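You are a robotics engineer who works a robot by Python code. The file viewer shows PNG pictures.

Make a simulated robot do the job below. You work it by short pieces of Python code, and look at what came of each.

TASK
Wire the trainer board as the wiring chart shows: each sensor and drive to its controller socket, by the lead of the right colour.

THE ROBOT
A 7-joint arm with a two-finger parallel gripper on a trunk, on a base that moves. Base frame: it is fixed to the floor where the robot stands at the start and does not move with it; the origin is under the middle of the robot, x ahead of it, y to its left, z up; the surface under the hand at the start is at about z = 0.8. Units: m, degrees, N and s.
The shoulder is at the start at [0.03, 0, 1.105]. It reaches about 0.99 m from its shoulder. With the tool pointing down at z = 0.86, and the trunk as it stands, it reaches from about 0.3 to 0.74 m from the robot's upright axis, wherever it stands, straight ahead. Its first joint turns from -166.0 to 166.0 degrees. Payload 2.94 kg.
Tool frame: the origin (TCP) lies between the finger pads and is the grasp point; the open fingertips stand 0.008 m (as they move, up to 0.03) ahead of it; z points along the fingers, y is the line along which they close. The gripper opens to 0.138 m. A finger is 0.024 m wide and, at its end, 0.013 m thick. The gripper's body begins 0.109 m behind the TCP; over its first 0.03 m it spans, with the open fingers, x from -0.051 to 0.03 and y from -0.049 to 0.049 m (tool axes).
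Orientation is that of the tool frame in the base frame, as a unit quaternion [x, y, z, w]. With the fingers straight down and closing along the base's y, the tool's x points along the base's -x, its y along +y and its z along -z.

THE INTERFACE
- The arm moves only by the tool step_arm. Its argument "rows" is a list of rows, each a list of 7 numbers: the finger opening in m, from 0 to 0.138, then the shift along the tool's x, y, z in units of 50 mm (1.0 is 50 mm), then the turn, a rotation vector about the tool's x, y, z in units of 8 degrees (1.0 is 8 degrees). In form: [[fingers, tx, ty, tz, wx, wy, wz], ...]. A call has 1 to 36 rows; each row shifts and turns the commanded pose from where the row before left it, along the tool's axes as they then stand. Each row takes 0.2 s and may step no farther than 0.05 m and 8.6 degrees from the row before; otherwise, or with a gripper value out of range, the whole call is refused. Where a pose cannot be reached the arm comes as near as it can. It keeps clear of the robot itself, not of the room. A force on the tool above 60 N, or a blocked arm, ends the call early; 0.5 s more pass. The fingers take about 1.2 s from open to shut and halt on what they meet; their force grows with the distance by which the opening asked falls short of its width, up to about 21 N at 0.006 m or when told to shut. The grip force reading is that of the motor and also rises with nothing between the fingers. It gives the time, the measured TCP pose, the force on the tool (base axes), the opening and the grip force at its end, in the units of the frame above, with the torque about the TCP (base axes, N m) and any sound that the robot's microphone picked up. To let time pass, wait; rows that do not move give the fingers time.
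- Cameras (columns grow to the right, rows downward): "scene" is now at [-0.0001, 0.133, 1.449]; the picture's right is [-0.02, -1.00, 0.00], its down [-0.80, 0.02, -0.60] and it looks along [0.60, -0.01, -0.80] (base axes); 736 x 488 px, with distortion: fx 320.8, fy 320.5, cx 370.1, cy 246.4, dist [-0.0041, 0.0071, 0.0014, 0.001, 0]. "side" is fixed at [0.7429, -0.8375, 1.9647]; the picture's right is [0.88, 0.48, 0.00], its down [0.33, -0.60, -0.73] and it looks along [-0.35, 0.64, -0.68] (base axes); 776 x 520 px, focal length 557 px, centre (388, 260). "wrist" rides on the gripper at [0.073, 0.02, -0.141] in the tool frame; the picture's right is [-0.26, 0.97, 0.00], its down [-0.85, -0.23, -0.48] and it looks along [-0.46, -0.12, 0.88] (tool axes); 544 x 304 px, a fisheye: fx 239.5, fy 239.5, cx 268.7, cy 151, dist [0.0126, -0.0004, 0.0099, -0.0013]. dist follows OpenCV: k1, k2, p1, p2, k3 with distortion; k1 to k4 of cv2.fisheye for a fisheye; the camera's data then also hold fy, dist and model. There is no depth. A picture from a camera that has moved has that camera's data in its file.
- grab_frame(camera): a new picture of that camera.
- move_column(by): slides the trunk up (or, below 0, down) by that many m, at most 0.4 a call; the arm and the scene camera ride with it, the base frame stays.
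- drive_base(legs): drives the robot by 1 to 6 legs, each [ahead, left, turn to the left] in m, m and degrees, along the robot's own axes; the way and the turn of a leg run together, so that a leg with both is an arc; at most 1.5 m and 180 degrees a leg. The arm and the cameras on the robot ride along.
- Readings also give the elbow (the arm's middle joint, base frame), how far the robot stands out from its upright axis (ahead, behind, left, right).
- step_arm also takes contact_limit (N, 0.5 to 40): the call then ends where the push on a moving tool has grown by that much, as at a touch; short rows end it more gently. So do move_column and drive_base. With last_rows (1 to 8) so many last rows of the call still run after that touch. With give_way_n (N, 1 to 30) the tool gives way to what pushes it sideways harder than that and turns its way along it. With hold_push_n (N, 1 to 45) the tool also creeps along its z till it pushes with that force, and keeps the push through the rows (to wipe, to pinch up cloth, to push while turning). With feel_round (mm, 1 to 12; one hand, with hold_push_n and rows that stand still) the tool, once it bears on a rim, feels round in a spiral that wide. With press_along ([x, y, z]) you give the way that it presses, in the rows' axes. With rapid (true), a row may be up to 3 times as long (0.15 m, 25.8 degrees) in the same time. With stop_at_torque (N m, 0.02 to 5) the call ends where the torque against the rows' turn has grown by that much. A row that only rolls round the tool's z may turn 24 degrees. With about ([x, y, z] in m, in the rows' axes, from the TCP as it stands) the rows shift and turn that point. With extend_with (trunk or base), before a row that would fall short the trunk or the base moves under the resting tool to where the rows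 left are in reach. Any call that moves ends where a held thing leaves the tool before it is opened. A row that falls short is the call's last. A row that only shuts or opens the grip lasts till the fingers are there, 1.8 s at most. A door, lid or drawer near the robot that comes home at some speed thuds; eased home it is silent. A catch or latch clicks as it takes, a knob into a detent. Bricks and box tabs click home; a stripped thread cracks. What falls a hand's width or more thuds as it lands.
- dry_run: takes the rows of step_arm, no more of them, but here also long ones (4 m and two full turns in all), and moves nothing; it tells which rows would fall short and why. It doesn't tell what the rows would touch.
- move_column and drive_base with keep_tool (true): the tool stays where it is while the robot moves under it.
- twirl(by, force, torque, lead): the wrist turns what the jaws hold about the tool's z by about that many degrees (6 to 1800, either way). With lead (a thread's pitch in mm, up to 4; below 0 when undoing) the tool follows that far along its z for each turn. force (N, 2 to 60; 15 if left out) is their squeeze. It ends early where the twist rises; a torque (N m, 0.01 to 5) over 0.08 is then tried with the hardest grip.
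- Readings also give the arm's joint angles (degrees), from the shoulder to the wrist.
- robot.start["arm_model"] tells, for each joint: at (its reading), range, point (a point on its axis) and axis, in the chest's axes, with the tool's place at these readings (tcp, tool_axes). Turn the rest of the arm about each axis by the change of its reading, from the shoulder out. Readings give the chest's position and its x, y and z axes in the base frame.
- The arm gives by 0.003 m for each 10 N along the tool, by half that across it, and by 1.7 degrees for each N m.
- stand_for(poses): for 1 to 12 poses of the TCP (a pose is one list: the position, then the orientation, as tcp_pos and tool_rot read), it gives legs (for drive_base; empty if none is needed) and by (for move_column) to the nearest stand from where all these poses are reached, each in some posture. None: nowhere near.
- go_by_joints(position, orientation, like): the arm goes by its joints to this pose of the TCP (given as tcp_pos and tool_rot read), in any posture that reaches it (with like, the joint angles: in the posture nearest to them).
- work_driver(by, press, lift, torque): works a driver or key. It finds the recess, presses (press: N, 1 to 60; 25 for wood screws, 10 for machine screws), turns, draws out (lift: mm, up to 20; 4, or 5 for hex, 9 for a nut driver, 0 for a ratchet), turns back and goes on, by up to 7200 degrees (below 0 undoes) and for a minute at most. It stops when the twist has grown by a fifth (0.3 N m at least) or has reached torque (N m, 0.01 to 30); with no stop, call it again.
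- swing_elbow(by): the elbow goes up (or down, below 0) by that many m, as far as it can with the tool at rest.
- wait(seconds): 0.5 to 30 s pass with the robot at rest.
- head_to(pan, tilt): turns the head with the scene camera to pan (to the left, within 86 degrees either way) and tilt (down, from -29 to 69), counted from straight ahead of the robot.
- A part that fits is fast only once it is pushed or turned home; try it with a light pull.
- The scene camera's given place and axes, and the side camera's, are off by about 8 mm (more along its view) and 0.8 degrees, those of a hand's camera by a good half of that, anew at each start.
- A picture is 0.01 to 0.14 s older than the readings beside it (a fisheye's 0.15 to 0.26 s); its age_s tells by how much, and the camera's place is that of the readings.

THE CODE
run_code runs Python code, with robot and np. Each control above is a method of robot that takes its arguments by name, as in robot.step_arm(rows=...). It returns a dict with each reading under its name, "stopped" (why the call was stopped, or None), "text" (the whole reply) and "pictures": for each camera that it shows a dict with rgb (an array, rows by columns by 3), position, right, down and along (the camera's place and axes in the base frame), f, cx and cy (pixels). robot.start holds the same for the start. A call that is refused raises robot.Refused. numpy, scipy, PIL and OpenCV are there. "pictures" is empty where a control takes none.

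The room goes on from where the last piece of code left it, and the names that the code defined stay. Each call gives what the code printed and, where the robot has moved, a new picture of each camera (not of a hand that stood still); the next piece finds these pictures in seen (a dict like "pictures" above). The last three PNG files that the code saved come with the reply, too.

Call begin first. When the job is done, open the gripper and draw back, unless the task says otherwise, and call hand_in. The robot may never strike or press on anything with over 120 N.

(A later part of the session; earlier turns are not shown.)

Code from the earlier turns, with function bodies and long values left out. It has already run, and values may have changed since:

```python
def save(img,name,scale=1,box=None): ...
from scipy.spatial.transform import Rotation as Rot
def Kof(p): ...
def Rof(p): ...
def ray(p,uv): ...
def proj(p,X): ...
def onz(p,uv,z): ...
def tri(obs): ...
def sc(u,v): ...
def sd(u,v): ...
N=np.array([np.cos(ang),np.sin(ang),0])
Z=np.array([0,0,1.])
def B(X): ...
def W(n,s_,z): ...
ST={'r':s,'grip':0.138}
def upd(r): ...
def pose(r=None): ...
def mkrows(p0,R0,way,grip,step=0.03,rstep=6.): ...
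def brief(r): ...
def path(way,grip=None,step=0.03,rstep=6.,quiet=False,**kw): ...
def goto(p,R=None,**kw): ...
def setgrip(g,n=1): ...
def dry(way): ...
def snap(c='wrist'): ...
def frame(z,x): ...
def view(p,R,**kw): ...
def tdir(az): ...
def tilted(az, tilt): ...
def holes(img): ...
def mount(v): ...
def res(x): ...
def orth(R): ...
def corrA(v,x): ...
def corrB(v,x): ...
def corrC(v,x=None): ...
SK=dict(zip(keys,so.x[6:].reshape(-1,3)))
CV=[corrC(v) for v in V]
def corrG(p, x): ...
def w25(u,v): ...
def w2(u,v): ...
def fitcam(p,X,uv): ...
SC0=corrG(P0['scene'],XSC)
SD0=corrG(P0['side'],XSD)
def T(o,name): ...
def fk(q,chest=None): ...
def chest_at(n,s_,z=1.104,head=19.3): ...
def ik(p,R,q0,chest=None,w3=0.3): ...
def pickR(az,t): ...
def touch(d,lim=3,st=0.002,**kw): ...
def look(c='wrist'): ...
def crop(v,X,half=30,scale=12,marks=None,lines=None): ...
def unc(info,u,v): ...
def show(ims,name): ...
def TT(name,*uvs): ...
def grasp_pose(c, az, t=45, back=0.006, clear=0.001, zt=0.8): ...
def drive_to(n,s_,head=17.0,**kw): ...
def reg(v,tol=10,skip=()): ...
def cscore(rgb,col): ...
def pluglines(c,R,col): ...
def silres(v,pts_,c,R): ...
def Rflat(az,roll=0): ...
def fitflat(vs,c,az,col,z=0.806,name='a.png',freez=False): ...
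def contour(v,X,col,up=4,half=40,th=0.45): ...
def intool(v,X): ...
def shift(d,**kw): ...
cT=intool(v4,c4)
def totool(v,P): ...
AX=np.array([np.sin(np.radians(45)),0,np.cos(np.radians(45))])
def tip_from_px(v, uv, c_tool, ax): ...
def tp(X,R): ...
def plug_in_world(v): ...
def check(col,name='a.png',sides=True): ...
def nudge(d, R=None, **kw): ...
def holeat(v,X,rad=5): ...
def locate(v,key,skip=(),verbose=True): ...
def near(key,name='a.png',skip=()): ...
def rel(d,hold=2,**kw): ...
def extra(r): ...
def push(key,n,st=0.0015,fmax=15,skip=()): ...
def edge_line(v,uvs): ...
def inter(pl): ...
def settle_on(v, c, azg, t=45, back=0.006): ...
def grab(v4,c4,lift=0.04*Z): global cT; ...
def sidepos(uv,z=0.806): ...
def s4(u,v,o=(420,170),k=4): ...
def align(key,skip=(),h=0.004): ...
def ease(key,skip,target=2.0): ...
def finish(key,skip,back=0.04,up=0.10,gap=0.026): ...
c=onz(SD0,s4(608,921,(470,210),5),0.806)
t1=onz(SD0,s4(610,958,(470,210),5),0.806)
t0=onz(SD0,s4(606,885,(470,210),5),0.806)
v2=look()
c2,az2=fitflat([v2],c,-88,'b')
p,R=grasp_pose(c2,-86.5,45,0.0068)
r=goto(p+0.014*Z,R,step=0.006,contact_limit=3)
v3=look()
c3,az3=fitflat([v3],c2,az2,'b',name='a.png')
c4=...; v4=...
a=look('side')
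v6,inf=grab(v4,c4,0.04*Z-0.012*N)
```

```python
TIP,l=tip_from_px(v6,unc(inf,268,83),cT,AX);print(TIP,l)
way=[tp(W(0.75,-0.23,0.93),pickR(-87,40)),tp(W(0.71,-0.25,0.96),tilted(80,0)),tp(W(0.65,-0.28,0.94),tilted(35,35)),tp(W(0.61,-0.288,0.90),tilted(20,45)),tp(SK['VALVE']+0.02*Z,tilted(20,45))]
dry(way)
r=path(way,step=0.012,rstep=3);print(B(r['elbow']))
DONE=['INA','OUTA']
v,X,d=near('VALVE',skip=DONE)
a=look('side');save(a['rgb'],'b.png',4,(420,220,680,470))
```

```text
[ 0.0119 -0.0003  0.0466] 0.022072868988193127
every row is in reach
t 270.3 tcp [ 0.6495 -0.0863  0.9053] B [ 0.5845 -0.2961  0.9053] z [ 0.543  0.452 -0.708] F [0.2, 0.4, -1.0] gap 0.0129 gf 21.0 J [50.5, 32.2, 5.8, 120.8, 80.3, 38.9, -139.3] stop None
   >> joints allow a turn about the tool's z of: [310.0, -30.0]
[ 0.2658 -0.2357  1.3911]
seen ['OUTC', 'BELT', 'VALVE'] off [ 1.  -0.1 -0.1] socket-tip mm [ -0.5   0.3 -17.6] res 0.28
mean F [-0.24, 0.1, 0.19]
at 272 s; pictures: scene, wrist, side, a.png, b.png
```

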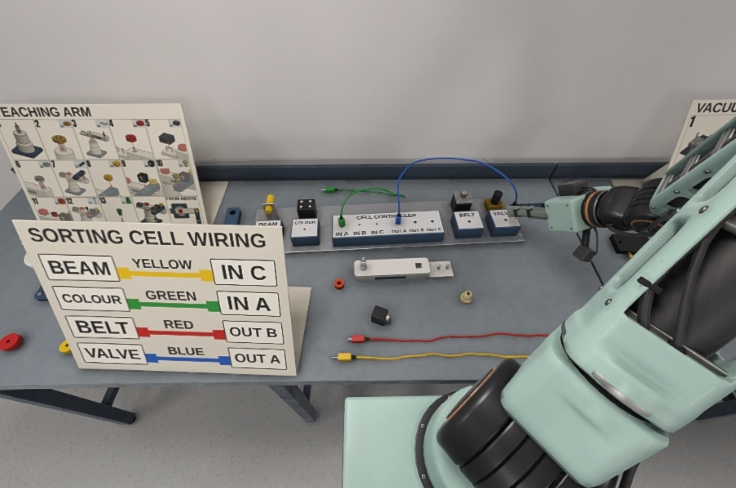

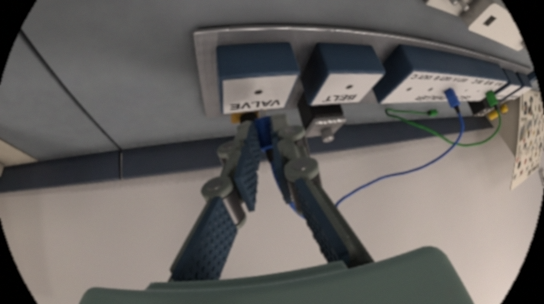

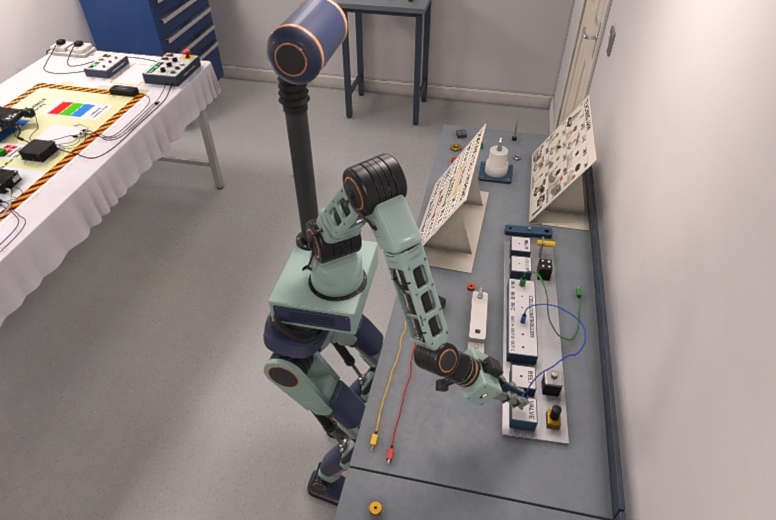

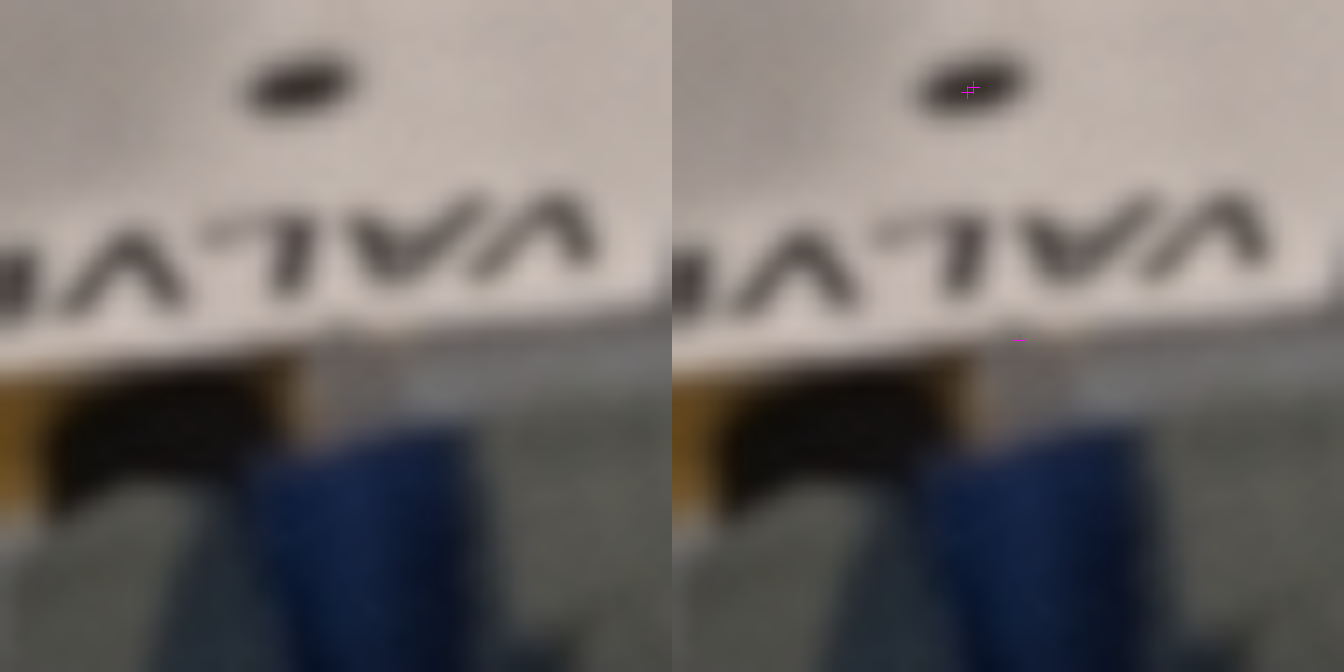

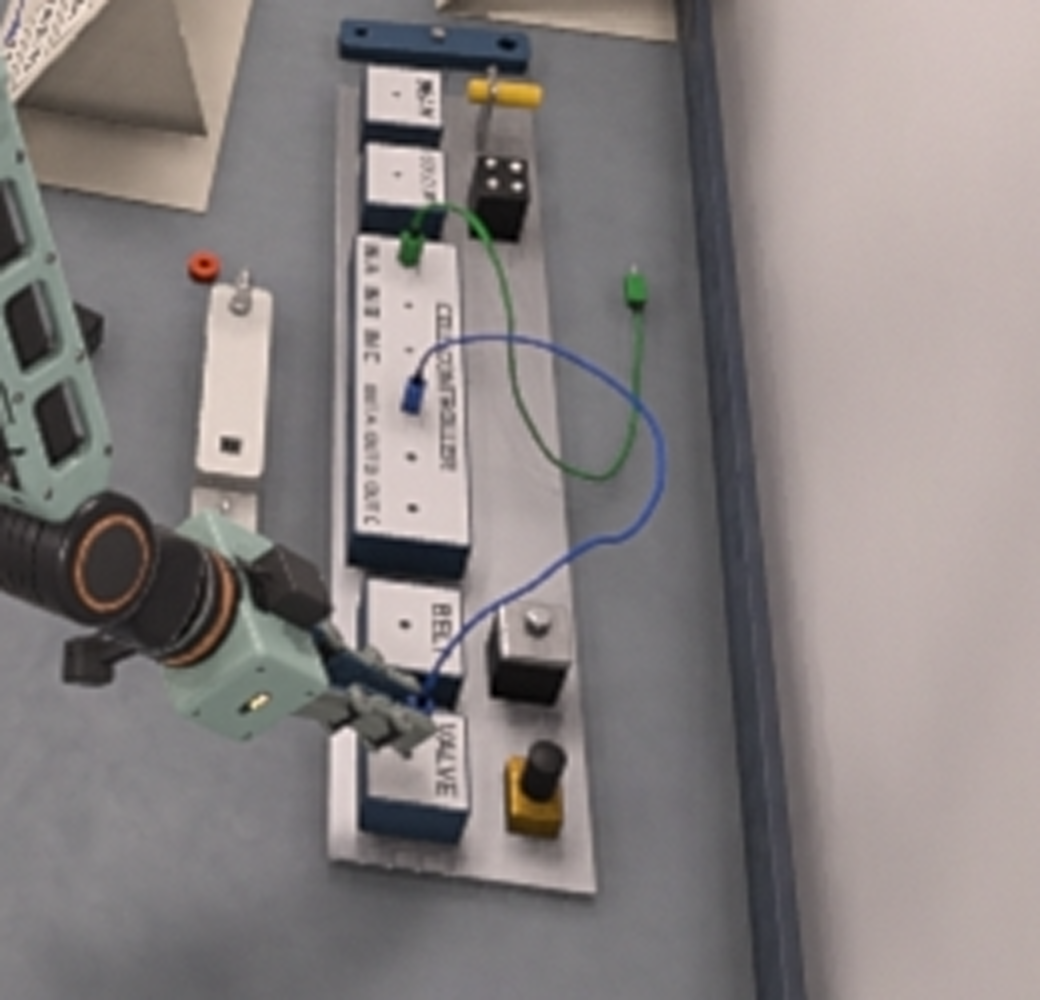

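```python
def tip_px(v,uv,tr=0.0239):
    # pin tip on the ray through its pixel, at the known distance of the plug's axis from the TCP
    o=intool(v,v['position']);d=v['Rt'].T@ray(v,uv);e=np.array([-AX[2],0,AX[0]])
    return o+d*(tr-o@e)/(d@e)
TIP=tip_px(v6,unc(inf,267,80));print(TIP)
v,X,d=align('VALVE',DONE)
def enter(key,skip):
    r=touch(0.007,4,0.001)
    v=push(key,1,st=0.0005,skip=skip)
    X,d=locate(v,key,tuple(skip)+(key,))
    if d[2]>0.0015 or ST['r']['mean force'][2]<2:
        v=push(key,16,fmax=15,skip=skip)
    show([crop(v,totool(v,TIP),30,16)[0]],'b.png');print(ST['r']['joint angles'],B(ST['r']['elbow']))
    return v
if np.hypot(*d[:2])<0.0008: v=enter('VALVE',DONE)
```

```text
[ 0.0123 -0.0002  0.0461]
seen ['OUTC', 'BELT', 'VALVE'] off [ 1.1 -0.1 -0.1] socket-tip mm [  0.2   0.5 -17.6] res 0.26
seen ['OUTB', 'OUTC', 'BELT', 'VALVE'] off [ 0.5 -0.1  0.8] socket-tip mm [-0.3 -1.  -4.7] res 0.31
seen ['OUTC', 'BELT', 'VALVE'] off [ 0.4 -0.   3.2] socket-tip mm [ 1.3  0.4 -1.5] res 2.37
seen ['OUTB', 'OUTC', 'BELT', 'VALVE'] off [ 0.3 -0.2 -0.2] socket-tip mm [-1.1  0.  -4.5] res 0.17
seen ['OUTC', 'BELT', 'VALVE'] off [ 0.7 -0.9 -0.1] socket-tip mm [ 0.4  0.2 -4.7] res 0.31
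[50.9, 34.1, 6.1, 120.7, 82.1, 38.4, -142.0] [ 0.2696 -0.2439  1.3842]
t 278.6 tcp [ 0.6487 -0.0862  0.886 ] B [ 0.5838 -0.2958  0.886 ] z [ 0.542  0.456 -0.706] F [-0.1, -0.6, 1.5] gap 0.0129 gf 20.7 J [51.0, 35.0, 6.3, 120.6, 83.1, 38.2, -143.4] stop None
   >> joints allow a turn about the tool's z of: [310.0, -30.0]
depth [-0.8 -1.   2.2] F [0.3 0.1 2.2] z 0.8844 
seen ['OUTB', 'OUTC', 'BELT'] off [-0.2 -0.6 -0.2] socket-tip mm [-0.8 -1.   2.2] res 0.24
depth [-0.3 -0.5  3.2] F [0.4 0.1 4.3] z 0.8842 
depth [-0.8 -0.7  4.1] F [-0.3  0.3  5.6] z 0.8827 
depth [-0.9 -1.   4.8] F [-0.4 -0.5  7.2] z 0.8836 
depth [-0.5 -0.7  5.3] F [-0.2 -0.3  9.4] z 0.8819 
depth [-0.5 -0.5  5.7] F [-0.3 -0.2 11. ] z 0.8818 
depth [-0.9 -0.9  8.3] F [ 0.2 -0.1  8.9] z 0.8791 
depth [-0.4 -0.6  9.5] F [-0.2 -0.1  8.9] z 0.8769 heard: snap
depth [-0.4 -0.8 10. ] F [-0.4 -0.5 10.9] z 0.8767 
depth [-1.3 -1.3 10.3] F [-1.1  0.1 13.8] z 0.8766 
depth [-0.5 -0.7  9.8] F [-1.6 -0.  18.2] z 0.8769 
[51.8, 36.9, 6.7, 120.6, 85.4, 38.6, -146.9] [ 0.2748 -0.2543  1.3757]
at 290 s; pictures: scene, wrist, side, a.png, b.png
```

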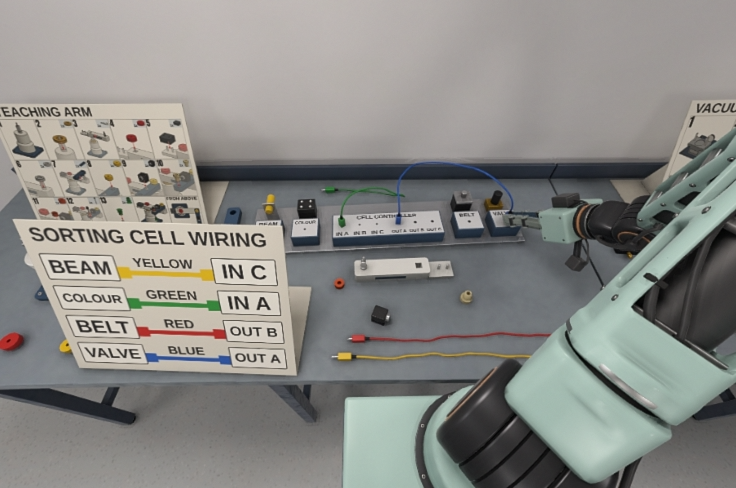

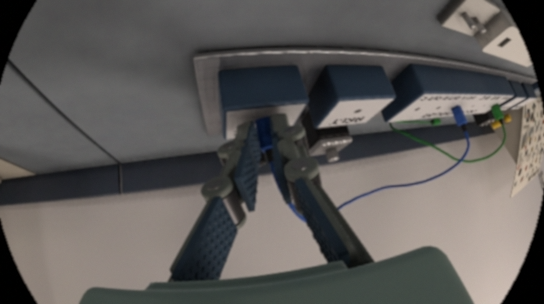

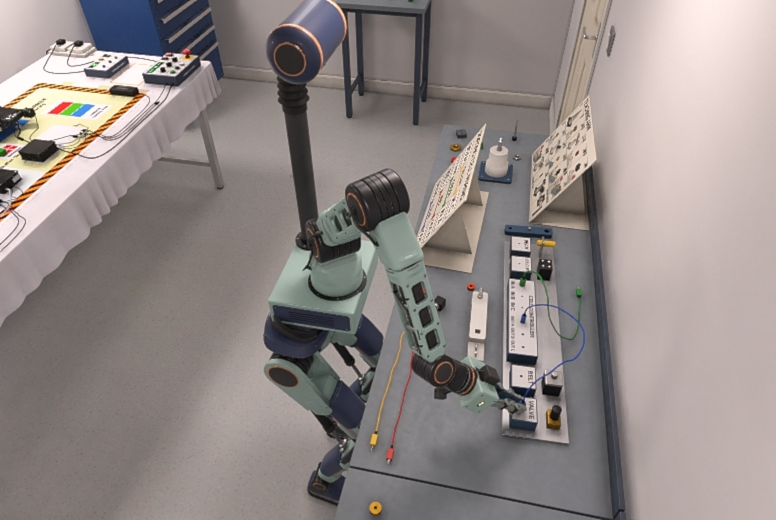

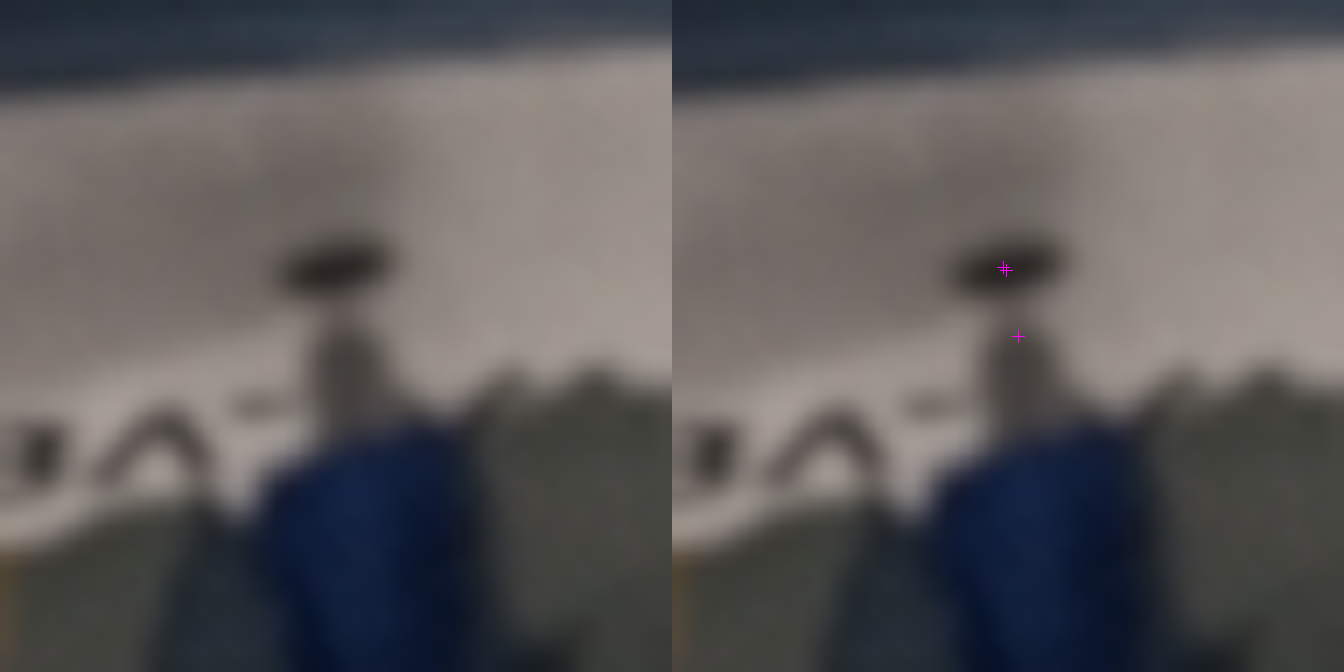

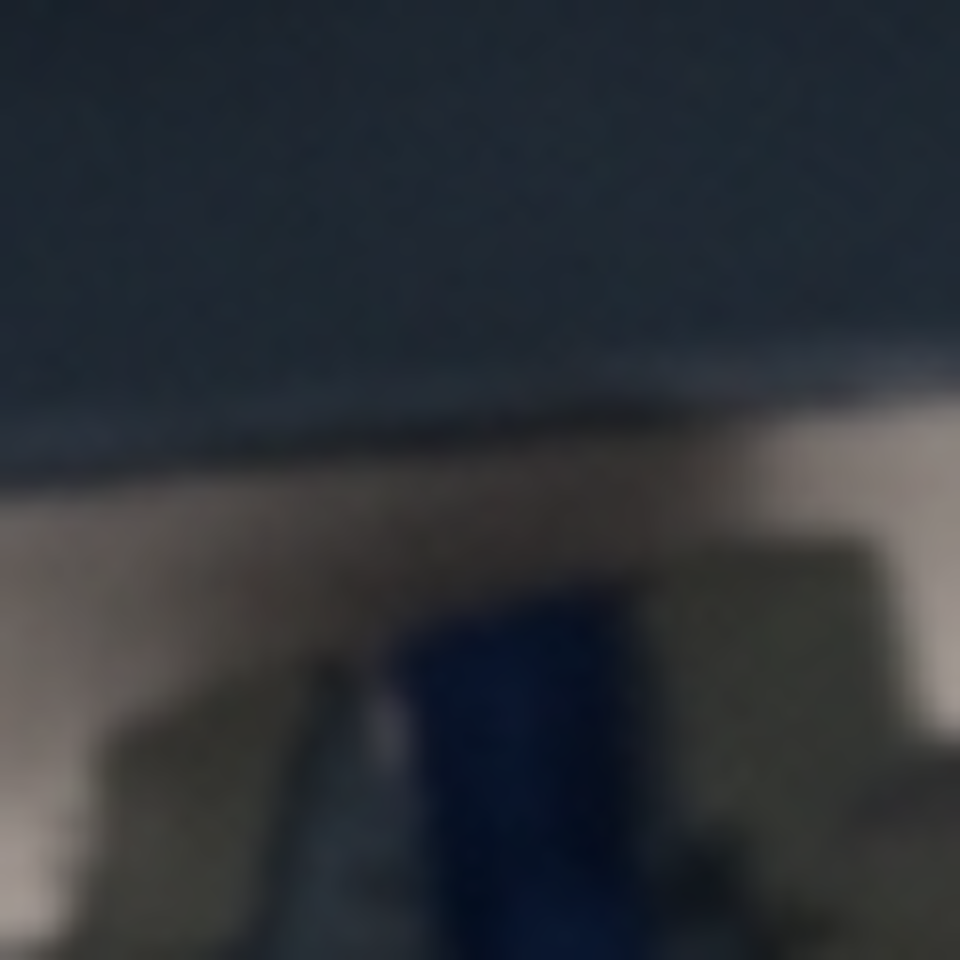

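```python
v=finish('VALVE',DONE,back=0.05,up=0.08);DONE.append('VALVE')
r=path([(W(0.56,-0.25,1.05),tilted(15,15)),(W(0.58,-0.1,1.07),tilted(-20,0)),(W(0.63,0.05,1.07),tilted(-85,0))],step=0.025,rstep=5);print(B(r['elbow']))
c=W(0.7795,0.151,0.806)
p,R=grasp_pose(c,86,45)
r=path([(W(0.70,0.12,1.04),pickR(88,25)),(p+0.12*Z-0.02*N,R)],step=0.02,rstep=4);print(B(r['elbow']))
v1=look();reg(v1,skip=DONE)
a=look('scene');save(a['rgb'],'c.png',4,(250,120,540,280))
```

```text
depth [-0.6 -0.7 10. ] F [ 1.9 -0.   9.2] z 0.8771 
depth [-0.5 -0.7 10.1] F [ 3.  -0.3  4.6] z 0.8772 
depth [-0.2 -0.6  9.8] F [1.4 0.5 1.1] z 0.8774 
depth [-0.6 -0.8 10. ] F [ 0.5 -0.3 -2.2] z 0.8784 
depth [-0.7 -0.9 10. ] F [-0.5  0.  -0.8] z 0.8783 
depth [-0.9 -1.  10.3] F [-0.  -0.1  2.8] z 0.8783 
t 296.8 tcp [ 0.6489 -0.0865  0.8756] B [ 0.5838 -0.2961  0.8756] z [ 0.544  0.455 -0.705] F [0.0, -0.6, -0.3] gap 0.0261 gf 0.1 J [51.2, 36.6, 6.5, 120.5, 84.6, 37.9, -145.7] stop None
   >> mean force: [0.11, -0.05, 1.43] | joints allow a turn about the tool's z of: [310.0, -160.0]
t 298.5 tcp [ 0.6208 -0.1081  0.917 ] B [ 0.5502 -0.3072  0.917 ] z [ 0.544  0.453 -0.706] F [-0.2, 0.2, 0.7] gap 0.0261 gf 0.0 J [53.4, 29.5, 3.7, 123.2, 77.1, 42.2, -139.7] stop None
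   >> joints allow a turn about the tool's z of: [310.0, -30.0]
t 300.3 tcp [ 0.6203 -0.108   0.9953] B [ 0.5497 -0.3069  0.9953] z [ 0.543  0.452 -0.708] F [0.4, 0.0, -0.9] gap 0.0261 gf 0.1 J [51.5, 18.6, 1.4, 122.0, 66.5, 46.9, -123.7] stop None
   >> joints allow a turn about the tool's z of: [300.0, -50.0]
t 306.4 tcp [0.5804 0.2539 1.0712] B [0.6317 0.0478 1.0712] z [-0.001 -0.002 -1.   ] F [-0.9, -0.3, 0.2] gap 0.0261 gf 0.2 J [-17.5, 23.3, -4.3, 85.4, 1.7, 71.4, 95.7] stop None
   >> joints allow a turn about the tool's z of: [80.0, -310.0]
[ 0.2936 -0.0163  1.4232]
t 309.5 tcp [0.6741 0.3753 0.9508] B [0.7603 0.1314 0.9508] z [-0.184  0.686 -0.704] F [0.0, 0.0, 0.2] gap 0.0261 gf 0.1 J [4.3, 52.5, 11.5, 70.4, 42.1, 61.3, 72.1] stop None
   >> joints allow a turn about the tool's z of: [110.0, -290.0]
[ 0.4316 -0.0866  1.2989]
COLOUR px [-1.4  0.4] area 12.0 mm [-2.3  0.2  0. ]
BEAM px [-1.5  0.6] area 10.0 mm [-2.8  0.2  0. ]
at 310 s; pictures: scene, wrist, side, a.png, c.png
```

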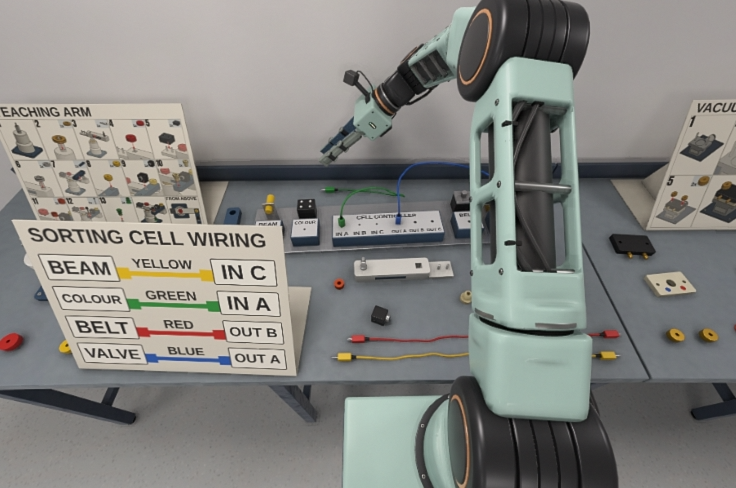

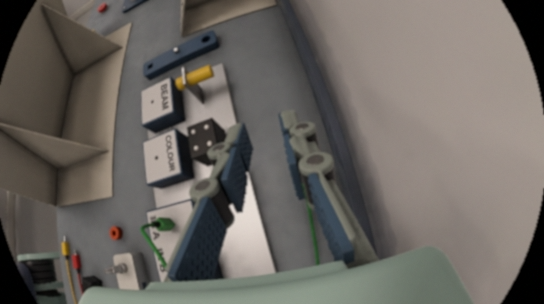

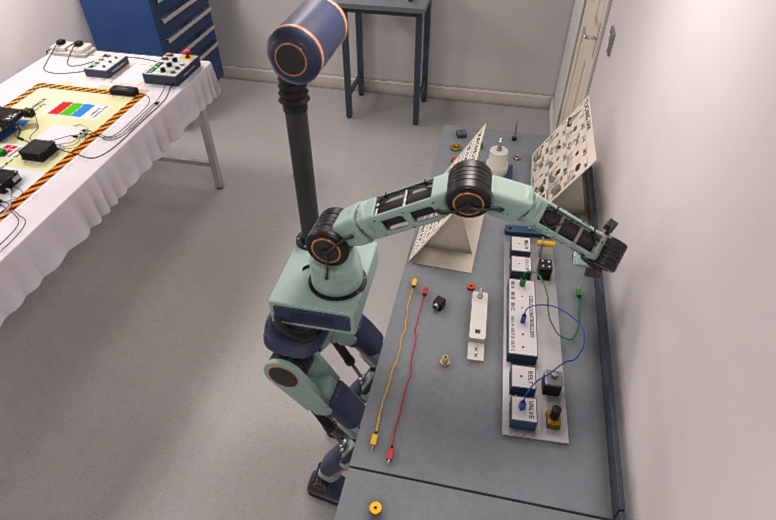

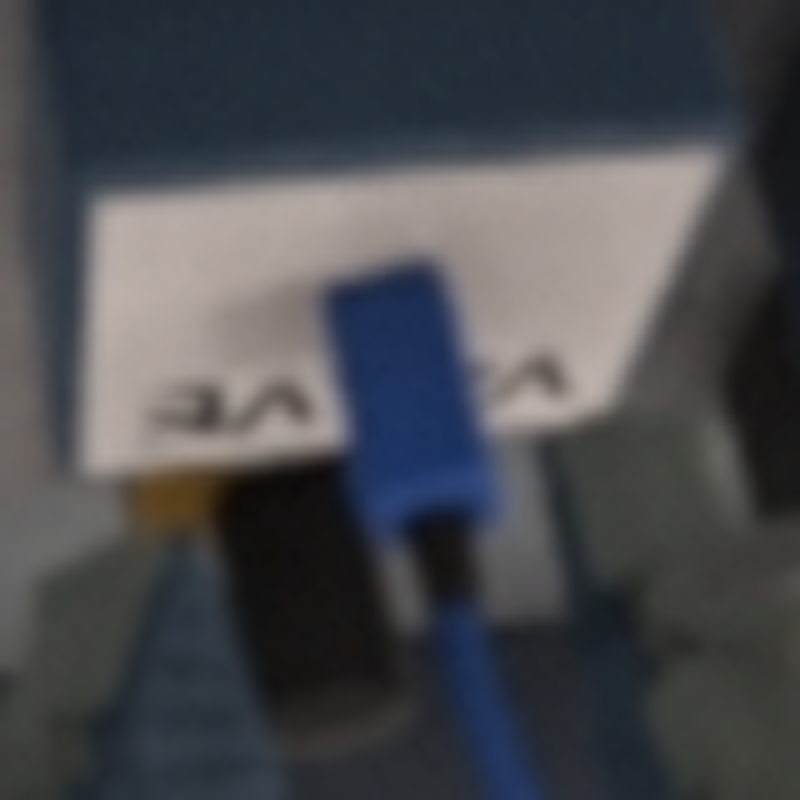

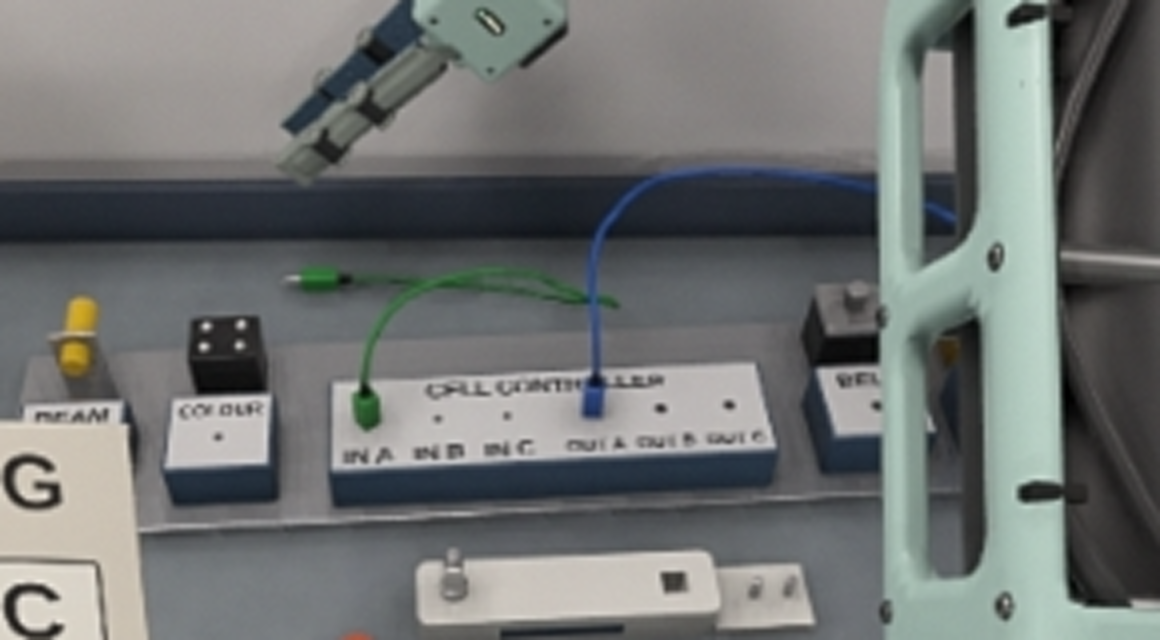

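```python
r=goto(p+0.05*Z-0.003*N,R,step=0.01,contact_limit=4);v2=look()
c2,az2=fitflat([v2],c,86,'g')
a=look('side');save(a['rgb'],'c.png',5,(490,220,660,420))
```

```text
t 313.9 tcp [0.6849 0.3817 0.8789] B [0.7726 0.1339 0.8789] z [-0.184  0.684 -0.706] F [-0.3, -0.5, 0.3] gap 0.0261 gf 0.1 J [3.8, 61.3, 11.6, 66.0, 42.4, 58.1, 68.7] stop None
   >> joints allow a turn about the tool's z of: [110.0, -280.0]
plug [0.7763 0.1494 0.806 ] az 86.6 off -0.65 rms 0.46
at 315 s; pictures: scene, wrist, side, a.png, c.png
```

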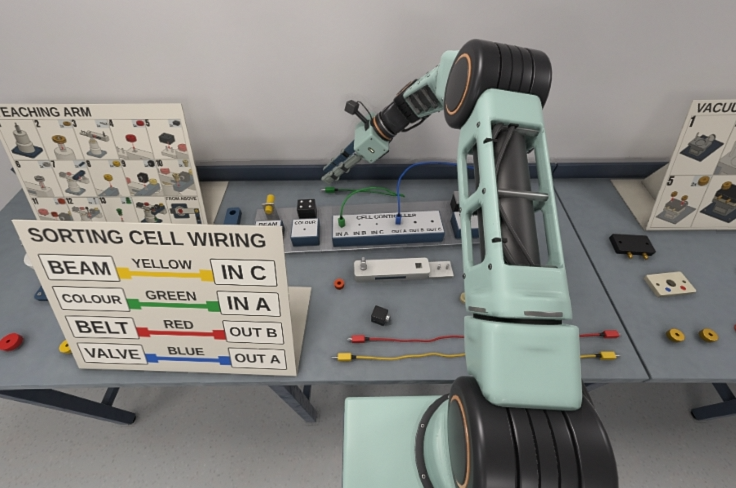

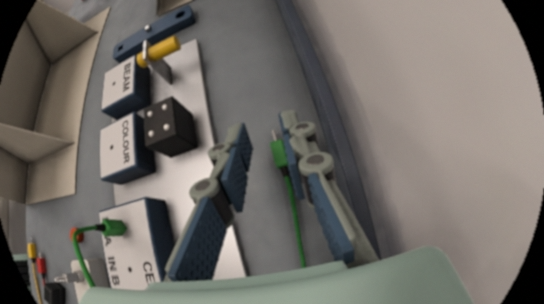

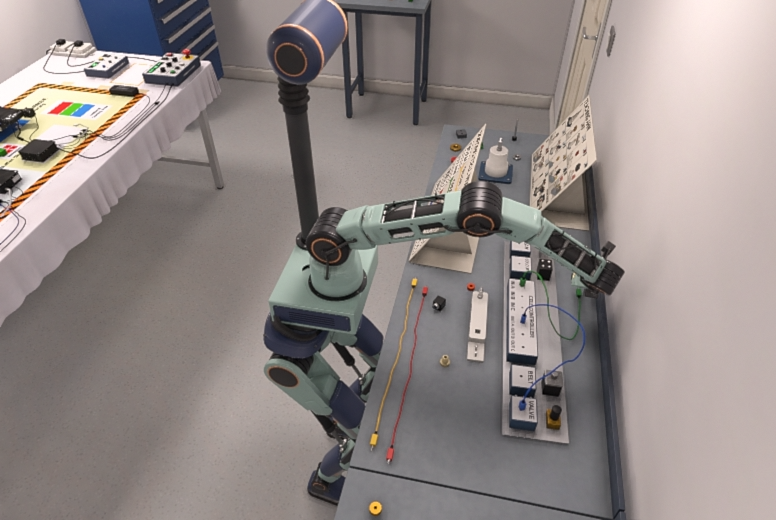

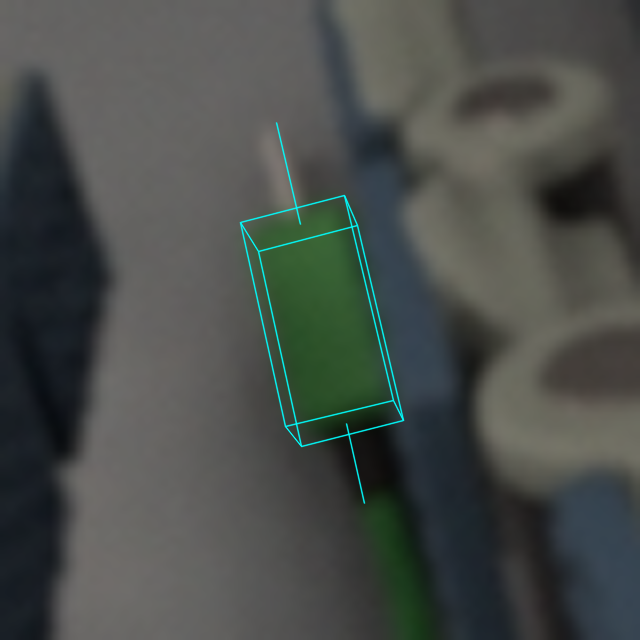

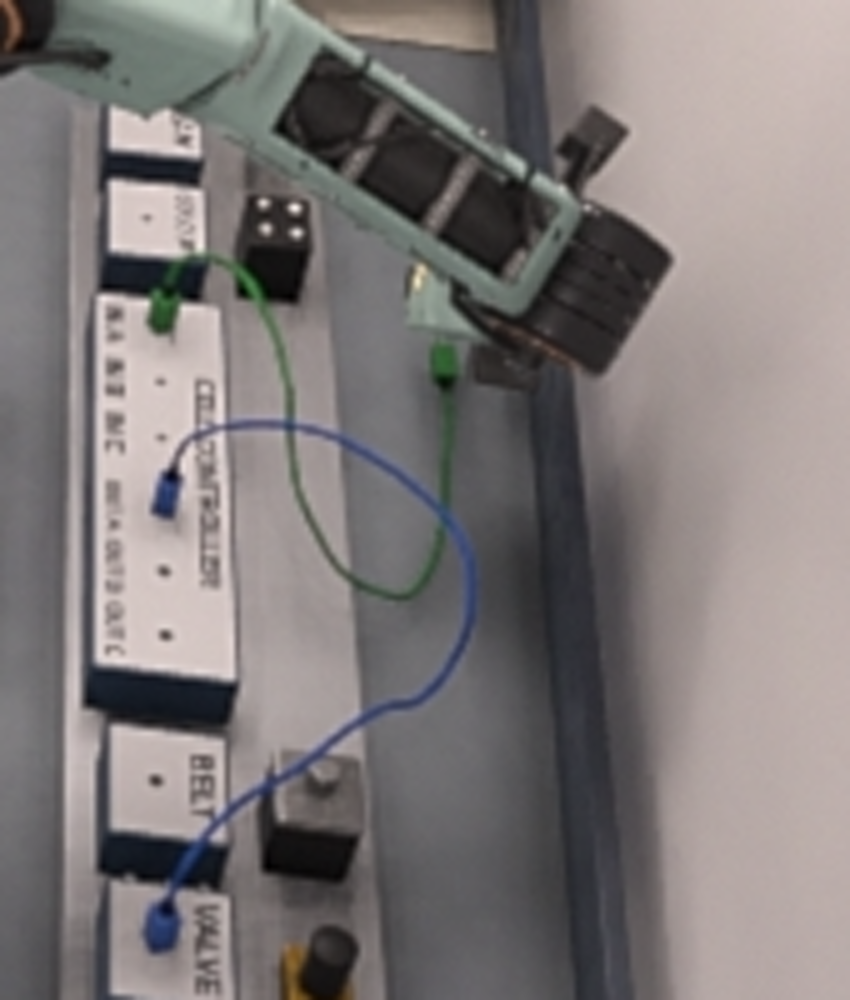

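```python
p,R=grasp_pose(c2,87,45,0.0068)
r=goto(p+0.014*Z,R,step=0.006,contact_limit=3);v3=look()
c3,az3=fitflat([v3],c2,az2,'g',name='a.png');print('in tool',intool(v3,c3))
if not r['stopped'] and np.linalg.norm(c3-c2)<0.003:
    v4=settle_on(v3,c3,87,back=0.0068)
    c4,az4=fitflat([v4],c3,az3,'g',name='b.png');print('in tool',intool(v4,c4),B(ST['r']['elbow']))
```

```text
t 316.7 tcp [0.6891 0.3797 0.8438] B [0.7759 0.1306 0.8438] z [-0.202  0.674 -0.711] F [-0.2, -0.3, 0.6] gap 0.0261 gf 0.1 J [3.4, 66.1, 11.1, 62.0, 41.5, 58.7, 67.7] stop None
   >> joints allow a turn about the tool's z of: [110.0, -280.0]
plug [0.7766 0.15   0.806 ] az 88.9 off 0.08 rms 0.65
in tool [-0.0136 -0.0005  0.04  ]
t 318.2 tcp [0.6888 0.3808 0.8331] B [0.7759 0.1317 0.8331] z [-0.2    0.682 -0.704] F [0.5, -0.7, -0.1] gap 0.0261 gf 0.1 J [3.9, 67.0, 11.7, 62.6, 42.0, 57.5, 66.0] stop None
   >> joints allow a turn about the tool's z of: [110.0, -280.0]
t 320.4 tcp [0.6883 0.3812 0.829 ] B [0.7756 0.1323 0.829 ] z [-0.2    0.682 -0.704] F [-0.2, 0.2, 0.6] gap 0.0261 gf 0.1 J [3.9, 67.5, 11.7, 62.3, 42.0, 57.4, 65.9] stop stopped in row 9: the force on the tool changed by as much as was asked; the commanded pose now lies on the row's line, as far along as the tool got
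   >> joints allow a turn about the tool's z of: [110.0, -280.0] | stopped in row 9: the force on the tool changed by as much as was asked; the commanded pose now lies on the row's line, as far along as the tool got
t 321.1 tcp [0.6892 0.3808 0.8298] B [0.7763 0.1316 0.8298] z [-0.196  0.68  -0.706] F [-0.7, 0.8, -0.3] gap 0.0261 gf 0.2 J [3.9, 67.3, 11.7, 62.4, 42.0, 57.4, 65.9] stop None
   >> mean force: [-0.31, -0.1, 0.06] | joints allow a turn about the tool's z of: [110.0, -280.0]
plug [0.7765 0.1496 0.806 ] az 87.7 off 0.05 rms 0.91
in tool [-0.004   0.0001  0.0299] [ 0.4714 -0.0925  1.2115]
at 322 s; pictures: scene, wrist, side, a.png, b.png
```

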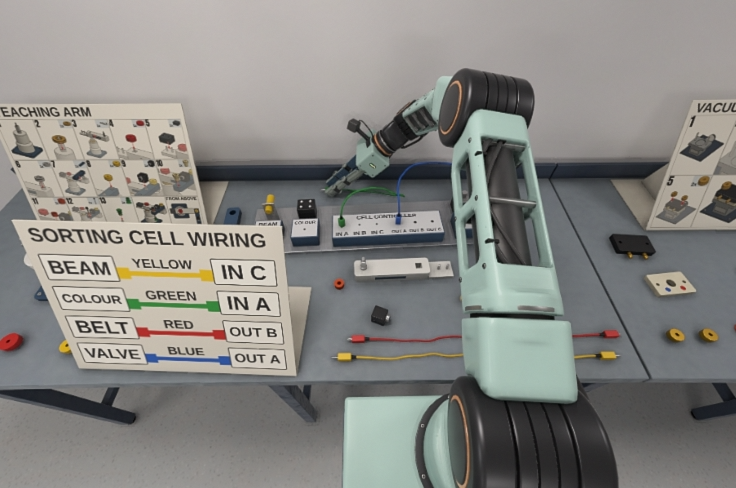

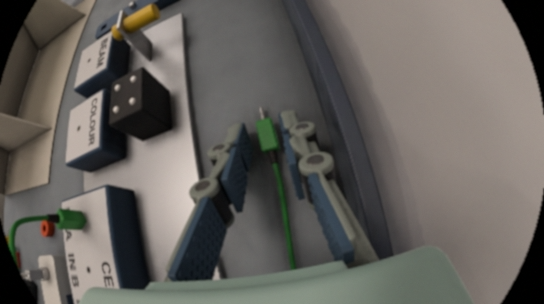

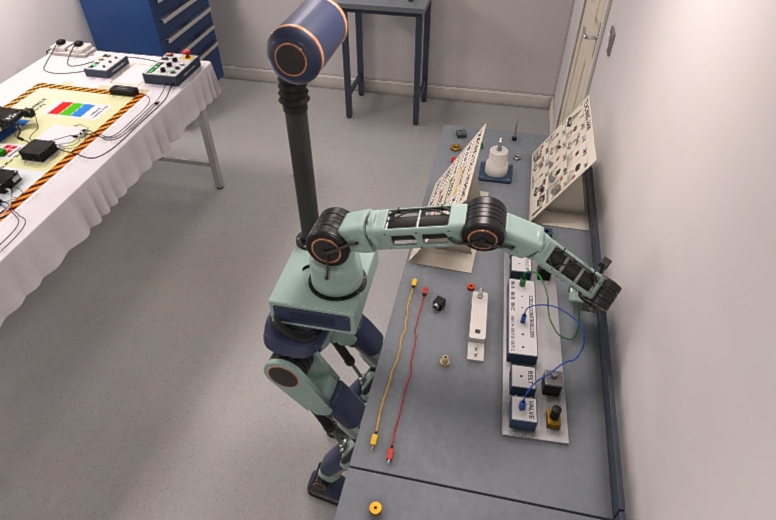

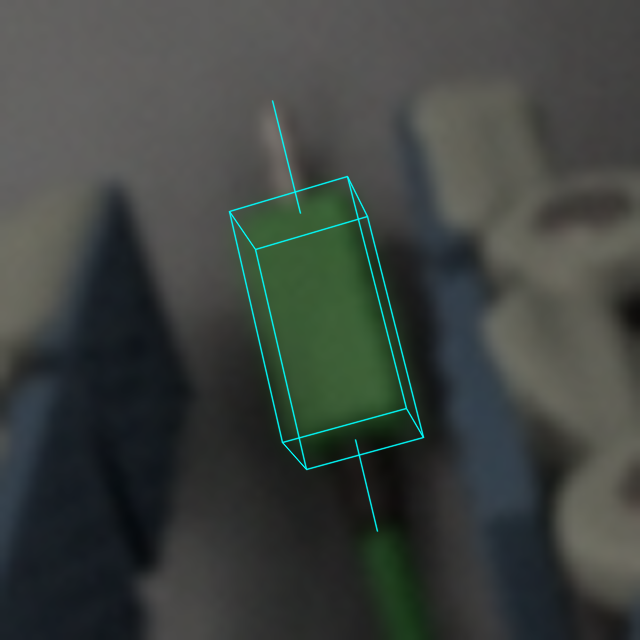

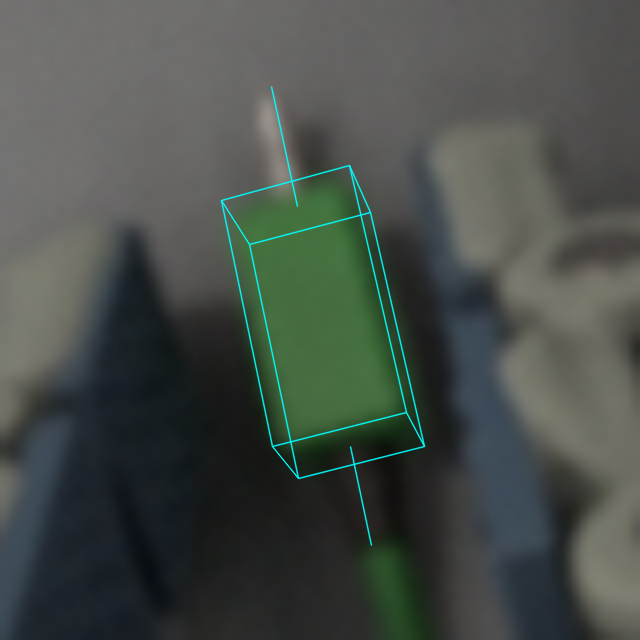

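```python
v6,inf=grab(v4,c4,0.04*Z-0.005*N)
T([(SC0,(245,217)),(SD0,(466,201))],'chart top right')
T([(SC0,sc(580,474)),(SD0,sd(526,312)),(CV[7],w25(333,168))],'peg top')
```

```text
t 322.2 tcp [0.6892 0.3809 0.8299] B [0.7764 0.1317 0.8299] z [-0.197  0.68  -0.706] F [0.3, 0.4, -0.8] gap 0.016 gf 0.1 J [3.9, 67.3, 11.7, 62.4, 42.0, 57.4, 65.9] stop None
   >> mean force: [0.41, -0.09, 0.1] | joints allow a turn about the tool's z of: [110.0, -280.0]
t 323.0 tcp [0.6892 0.381  0.8299] B [0.7764 0.1318 0.8299] z [-0.197  0.68  -0.706] F [-0.4, 0.1, -0.5] gap 0.0133 gf 20.9 J [3.9, 67.3, 11.7, 62.4, 42.0, 57.4, 65.9] stop None
   >> mean force: [-0.28, 0.25, 0.18] | joints allow a turn about the tool's z of: [110.0, -280.0]
t 325.0 tcp [0.6833 0.3776 0.8708] B [0.7697 0.1305 0.8708] z [-0.197  0.68  -0.706] F [-0.1, -1.3, -0.2] gap 0.0133 gf 20.3 J [4.1, 62.2, 11.7, 65.5, 41.9, 58.6, 67.6] stop None
   >> joints allow a turn about the tool's z of: [110.0, -280.0]
[-0.0043  0.      0.0302] (235, 103, 10)
chart top right [0.431  0.1896 1.0606] [array([0.2, 0.2]), array([ 0.1, -0.1])]
peg top [0.4982 0.0642 0.8672] [array([0.2, 0.5]), array([ 0.2, -0.5]), array([1. , 0.8])]
at 325 s; pictures: scene, wrist, side, a.png
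```

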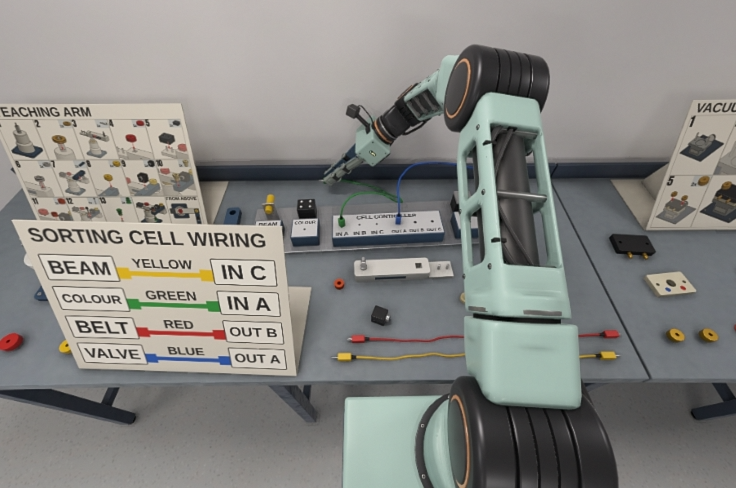

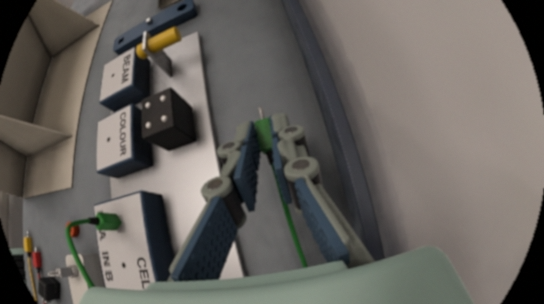

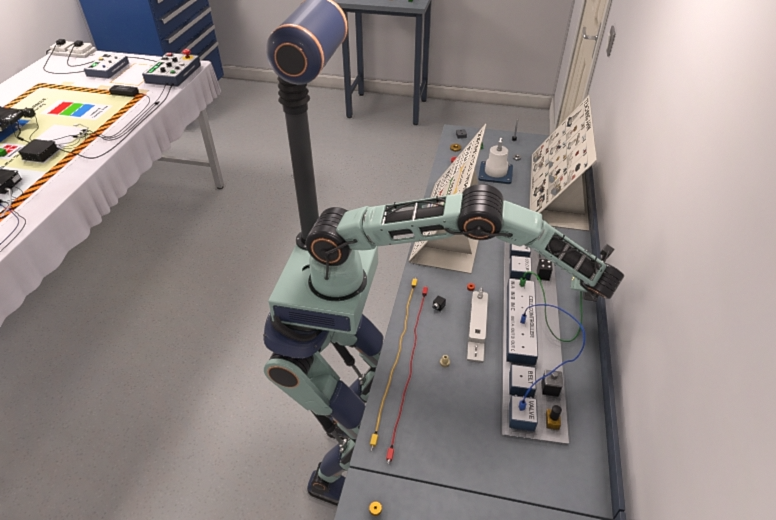

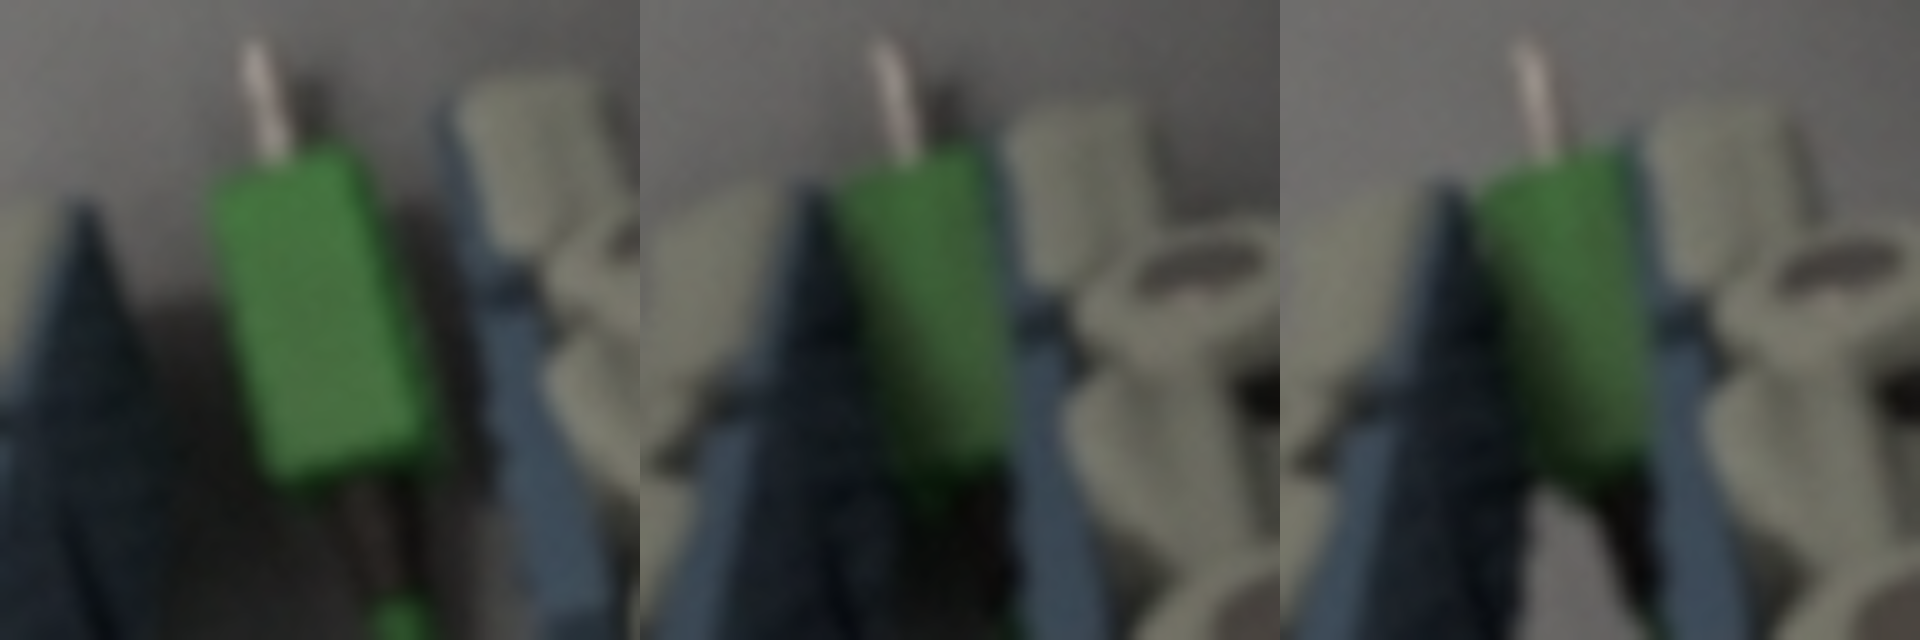

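```python
TIP=tip_px(v6,unc(inf,248,35),0.0241);print(TIP)
def quad(a,b,c,d,n=25):
    u,w=np.meshgrid(np.linspace(0,1,n),np.linspace(0,1,n));u=u.ravel()[:,None];w=w.ravel()[:,None]
    a,b,c,d=[W(*x) for x in(a,b,c,d)]
    return a*(1-u)*(1-w)+b*u*(1-w)+c*u*w+d*(1-u)*w
CH=np.vstack([quad((0.281,0.203,0.80),(0.431,0.19,1.06),(0.47,0.61,1.06),(0.32,0.625,0.80)),quad((0.30,0.27,0.80),(0.47,0.26,0.80),(0.41,0.265,1.01),(0.41,0.265,1.01),10),
  quad((0.648,0.457,0.80),(0.795,0.445,1.063),(0.82,0.9,1.063),(0.67,0.9,0.80))])
SPH=[((0,0,-0.272),0.068),((0,0,-0.21),0.048),((0.08,0.022,-0.153),0.026),((-0.04,0,-0.14),0.025),((0,0,-0.02),0.03),((0,0.025,-0.07),0.02),((0,-0.025,-0.07),0.02)]+[((x,y,z),0.004) for x in(-.03,.03) for y in(-.049,.049) for z in(-.109,-.175)]
def clear(way):
    p,R=pose();best=[9,9]
    for p1,R1 in way:
        rv=Rot.from_matrix(R.T@R1).as_rotvec();m=[9,9]
        for t in np.linspace(0,1,10):
            pp=p+t*(p1-p);RR=R@Rot.from_rotvec(rv*t).as_matrix()
            for o,rad in SPH:
                X=pp+RR@np.array(o);m[0]=min(m[0],np.linalg.norm(CH-X,axis=1).min()-rad);b=B(X);m[1]=min(m[1],0.856+0.052*b[1]-b[0]-rad)
        print('chart %.3f wall %.3f'%tuple(m));p,R=p1,R1
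way=[tp(W(0.75,0.18,0.93),pickR(87,40)),tp(W(0.70,0.21,0.98),tilted(-80,0)),tp(W(0.66,0.22,0.98),tilted(0,5)),tp(W(0.63,0.215,0.96),tilted(45,25)),tp(W(0.605,0.205,0.91),tilted(46,45)),tp(SK['COLOUR']+0.02*Z,tilted(46,45))]
clear(way);dry(way)
r=path(way[:4],step=0.012,rstep=3.5);print(B(r['elbow']))
a=look('side');save(a['rgb'],'b.png',4,(420,160,680,430))
```

```text
[ 0.0148 -0.0012  0.0489]
chart 0.280 wall 0.026
chart 0.195 wall 0.046
chart 0.156 wall 0.094
chart 0.089 wall 0.144
chart 0.068 wall 0.215
chart 0.062 wall 0.258
every row is in reach
t 338.0 tcp [0.52   0.4047 1.0092] B [0.6245 0.2101 1.0092] z [ 0.178  0.379 -0.908] F [0.3, 0.5, 0.6] gap 0.0133 gf 21.5 J [-6.7, 21.4, 24.4, 105.7, -0.9, 31.1, -18.6] stop None
   >> joints allow a turn about the tool's z of: [240.0, -200.0]
[ 0.2871 -0.0331  1.4314]
at 338 s; pictures: scene, wrist, side, b.png
```

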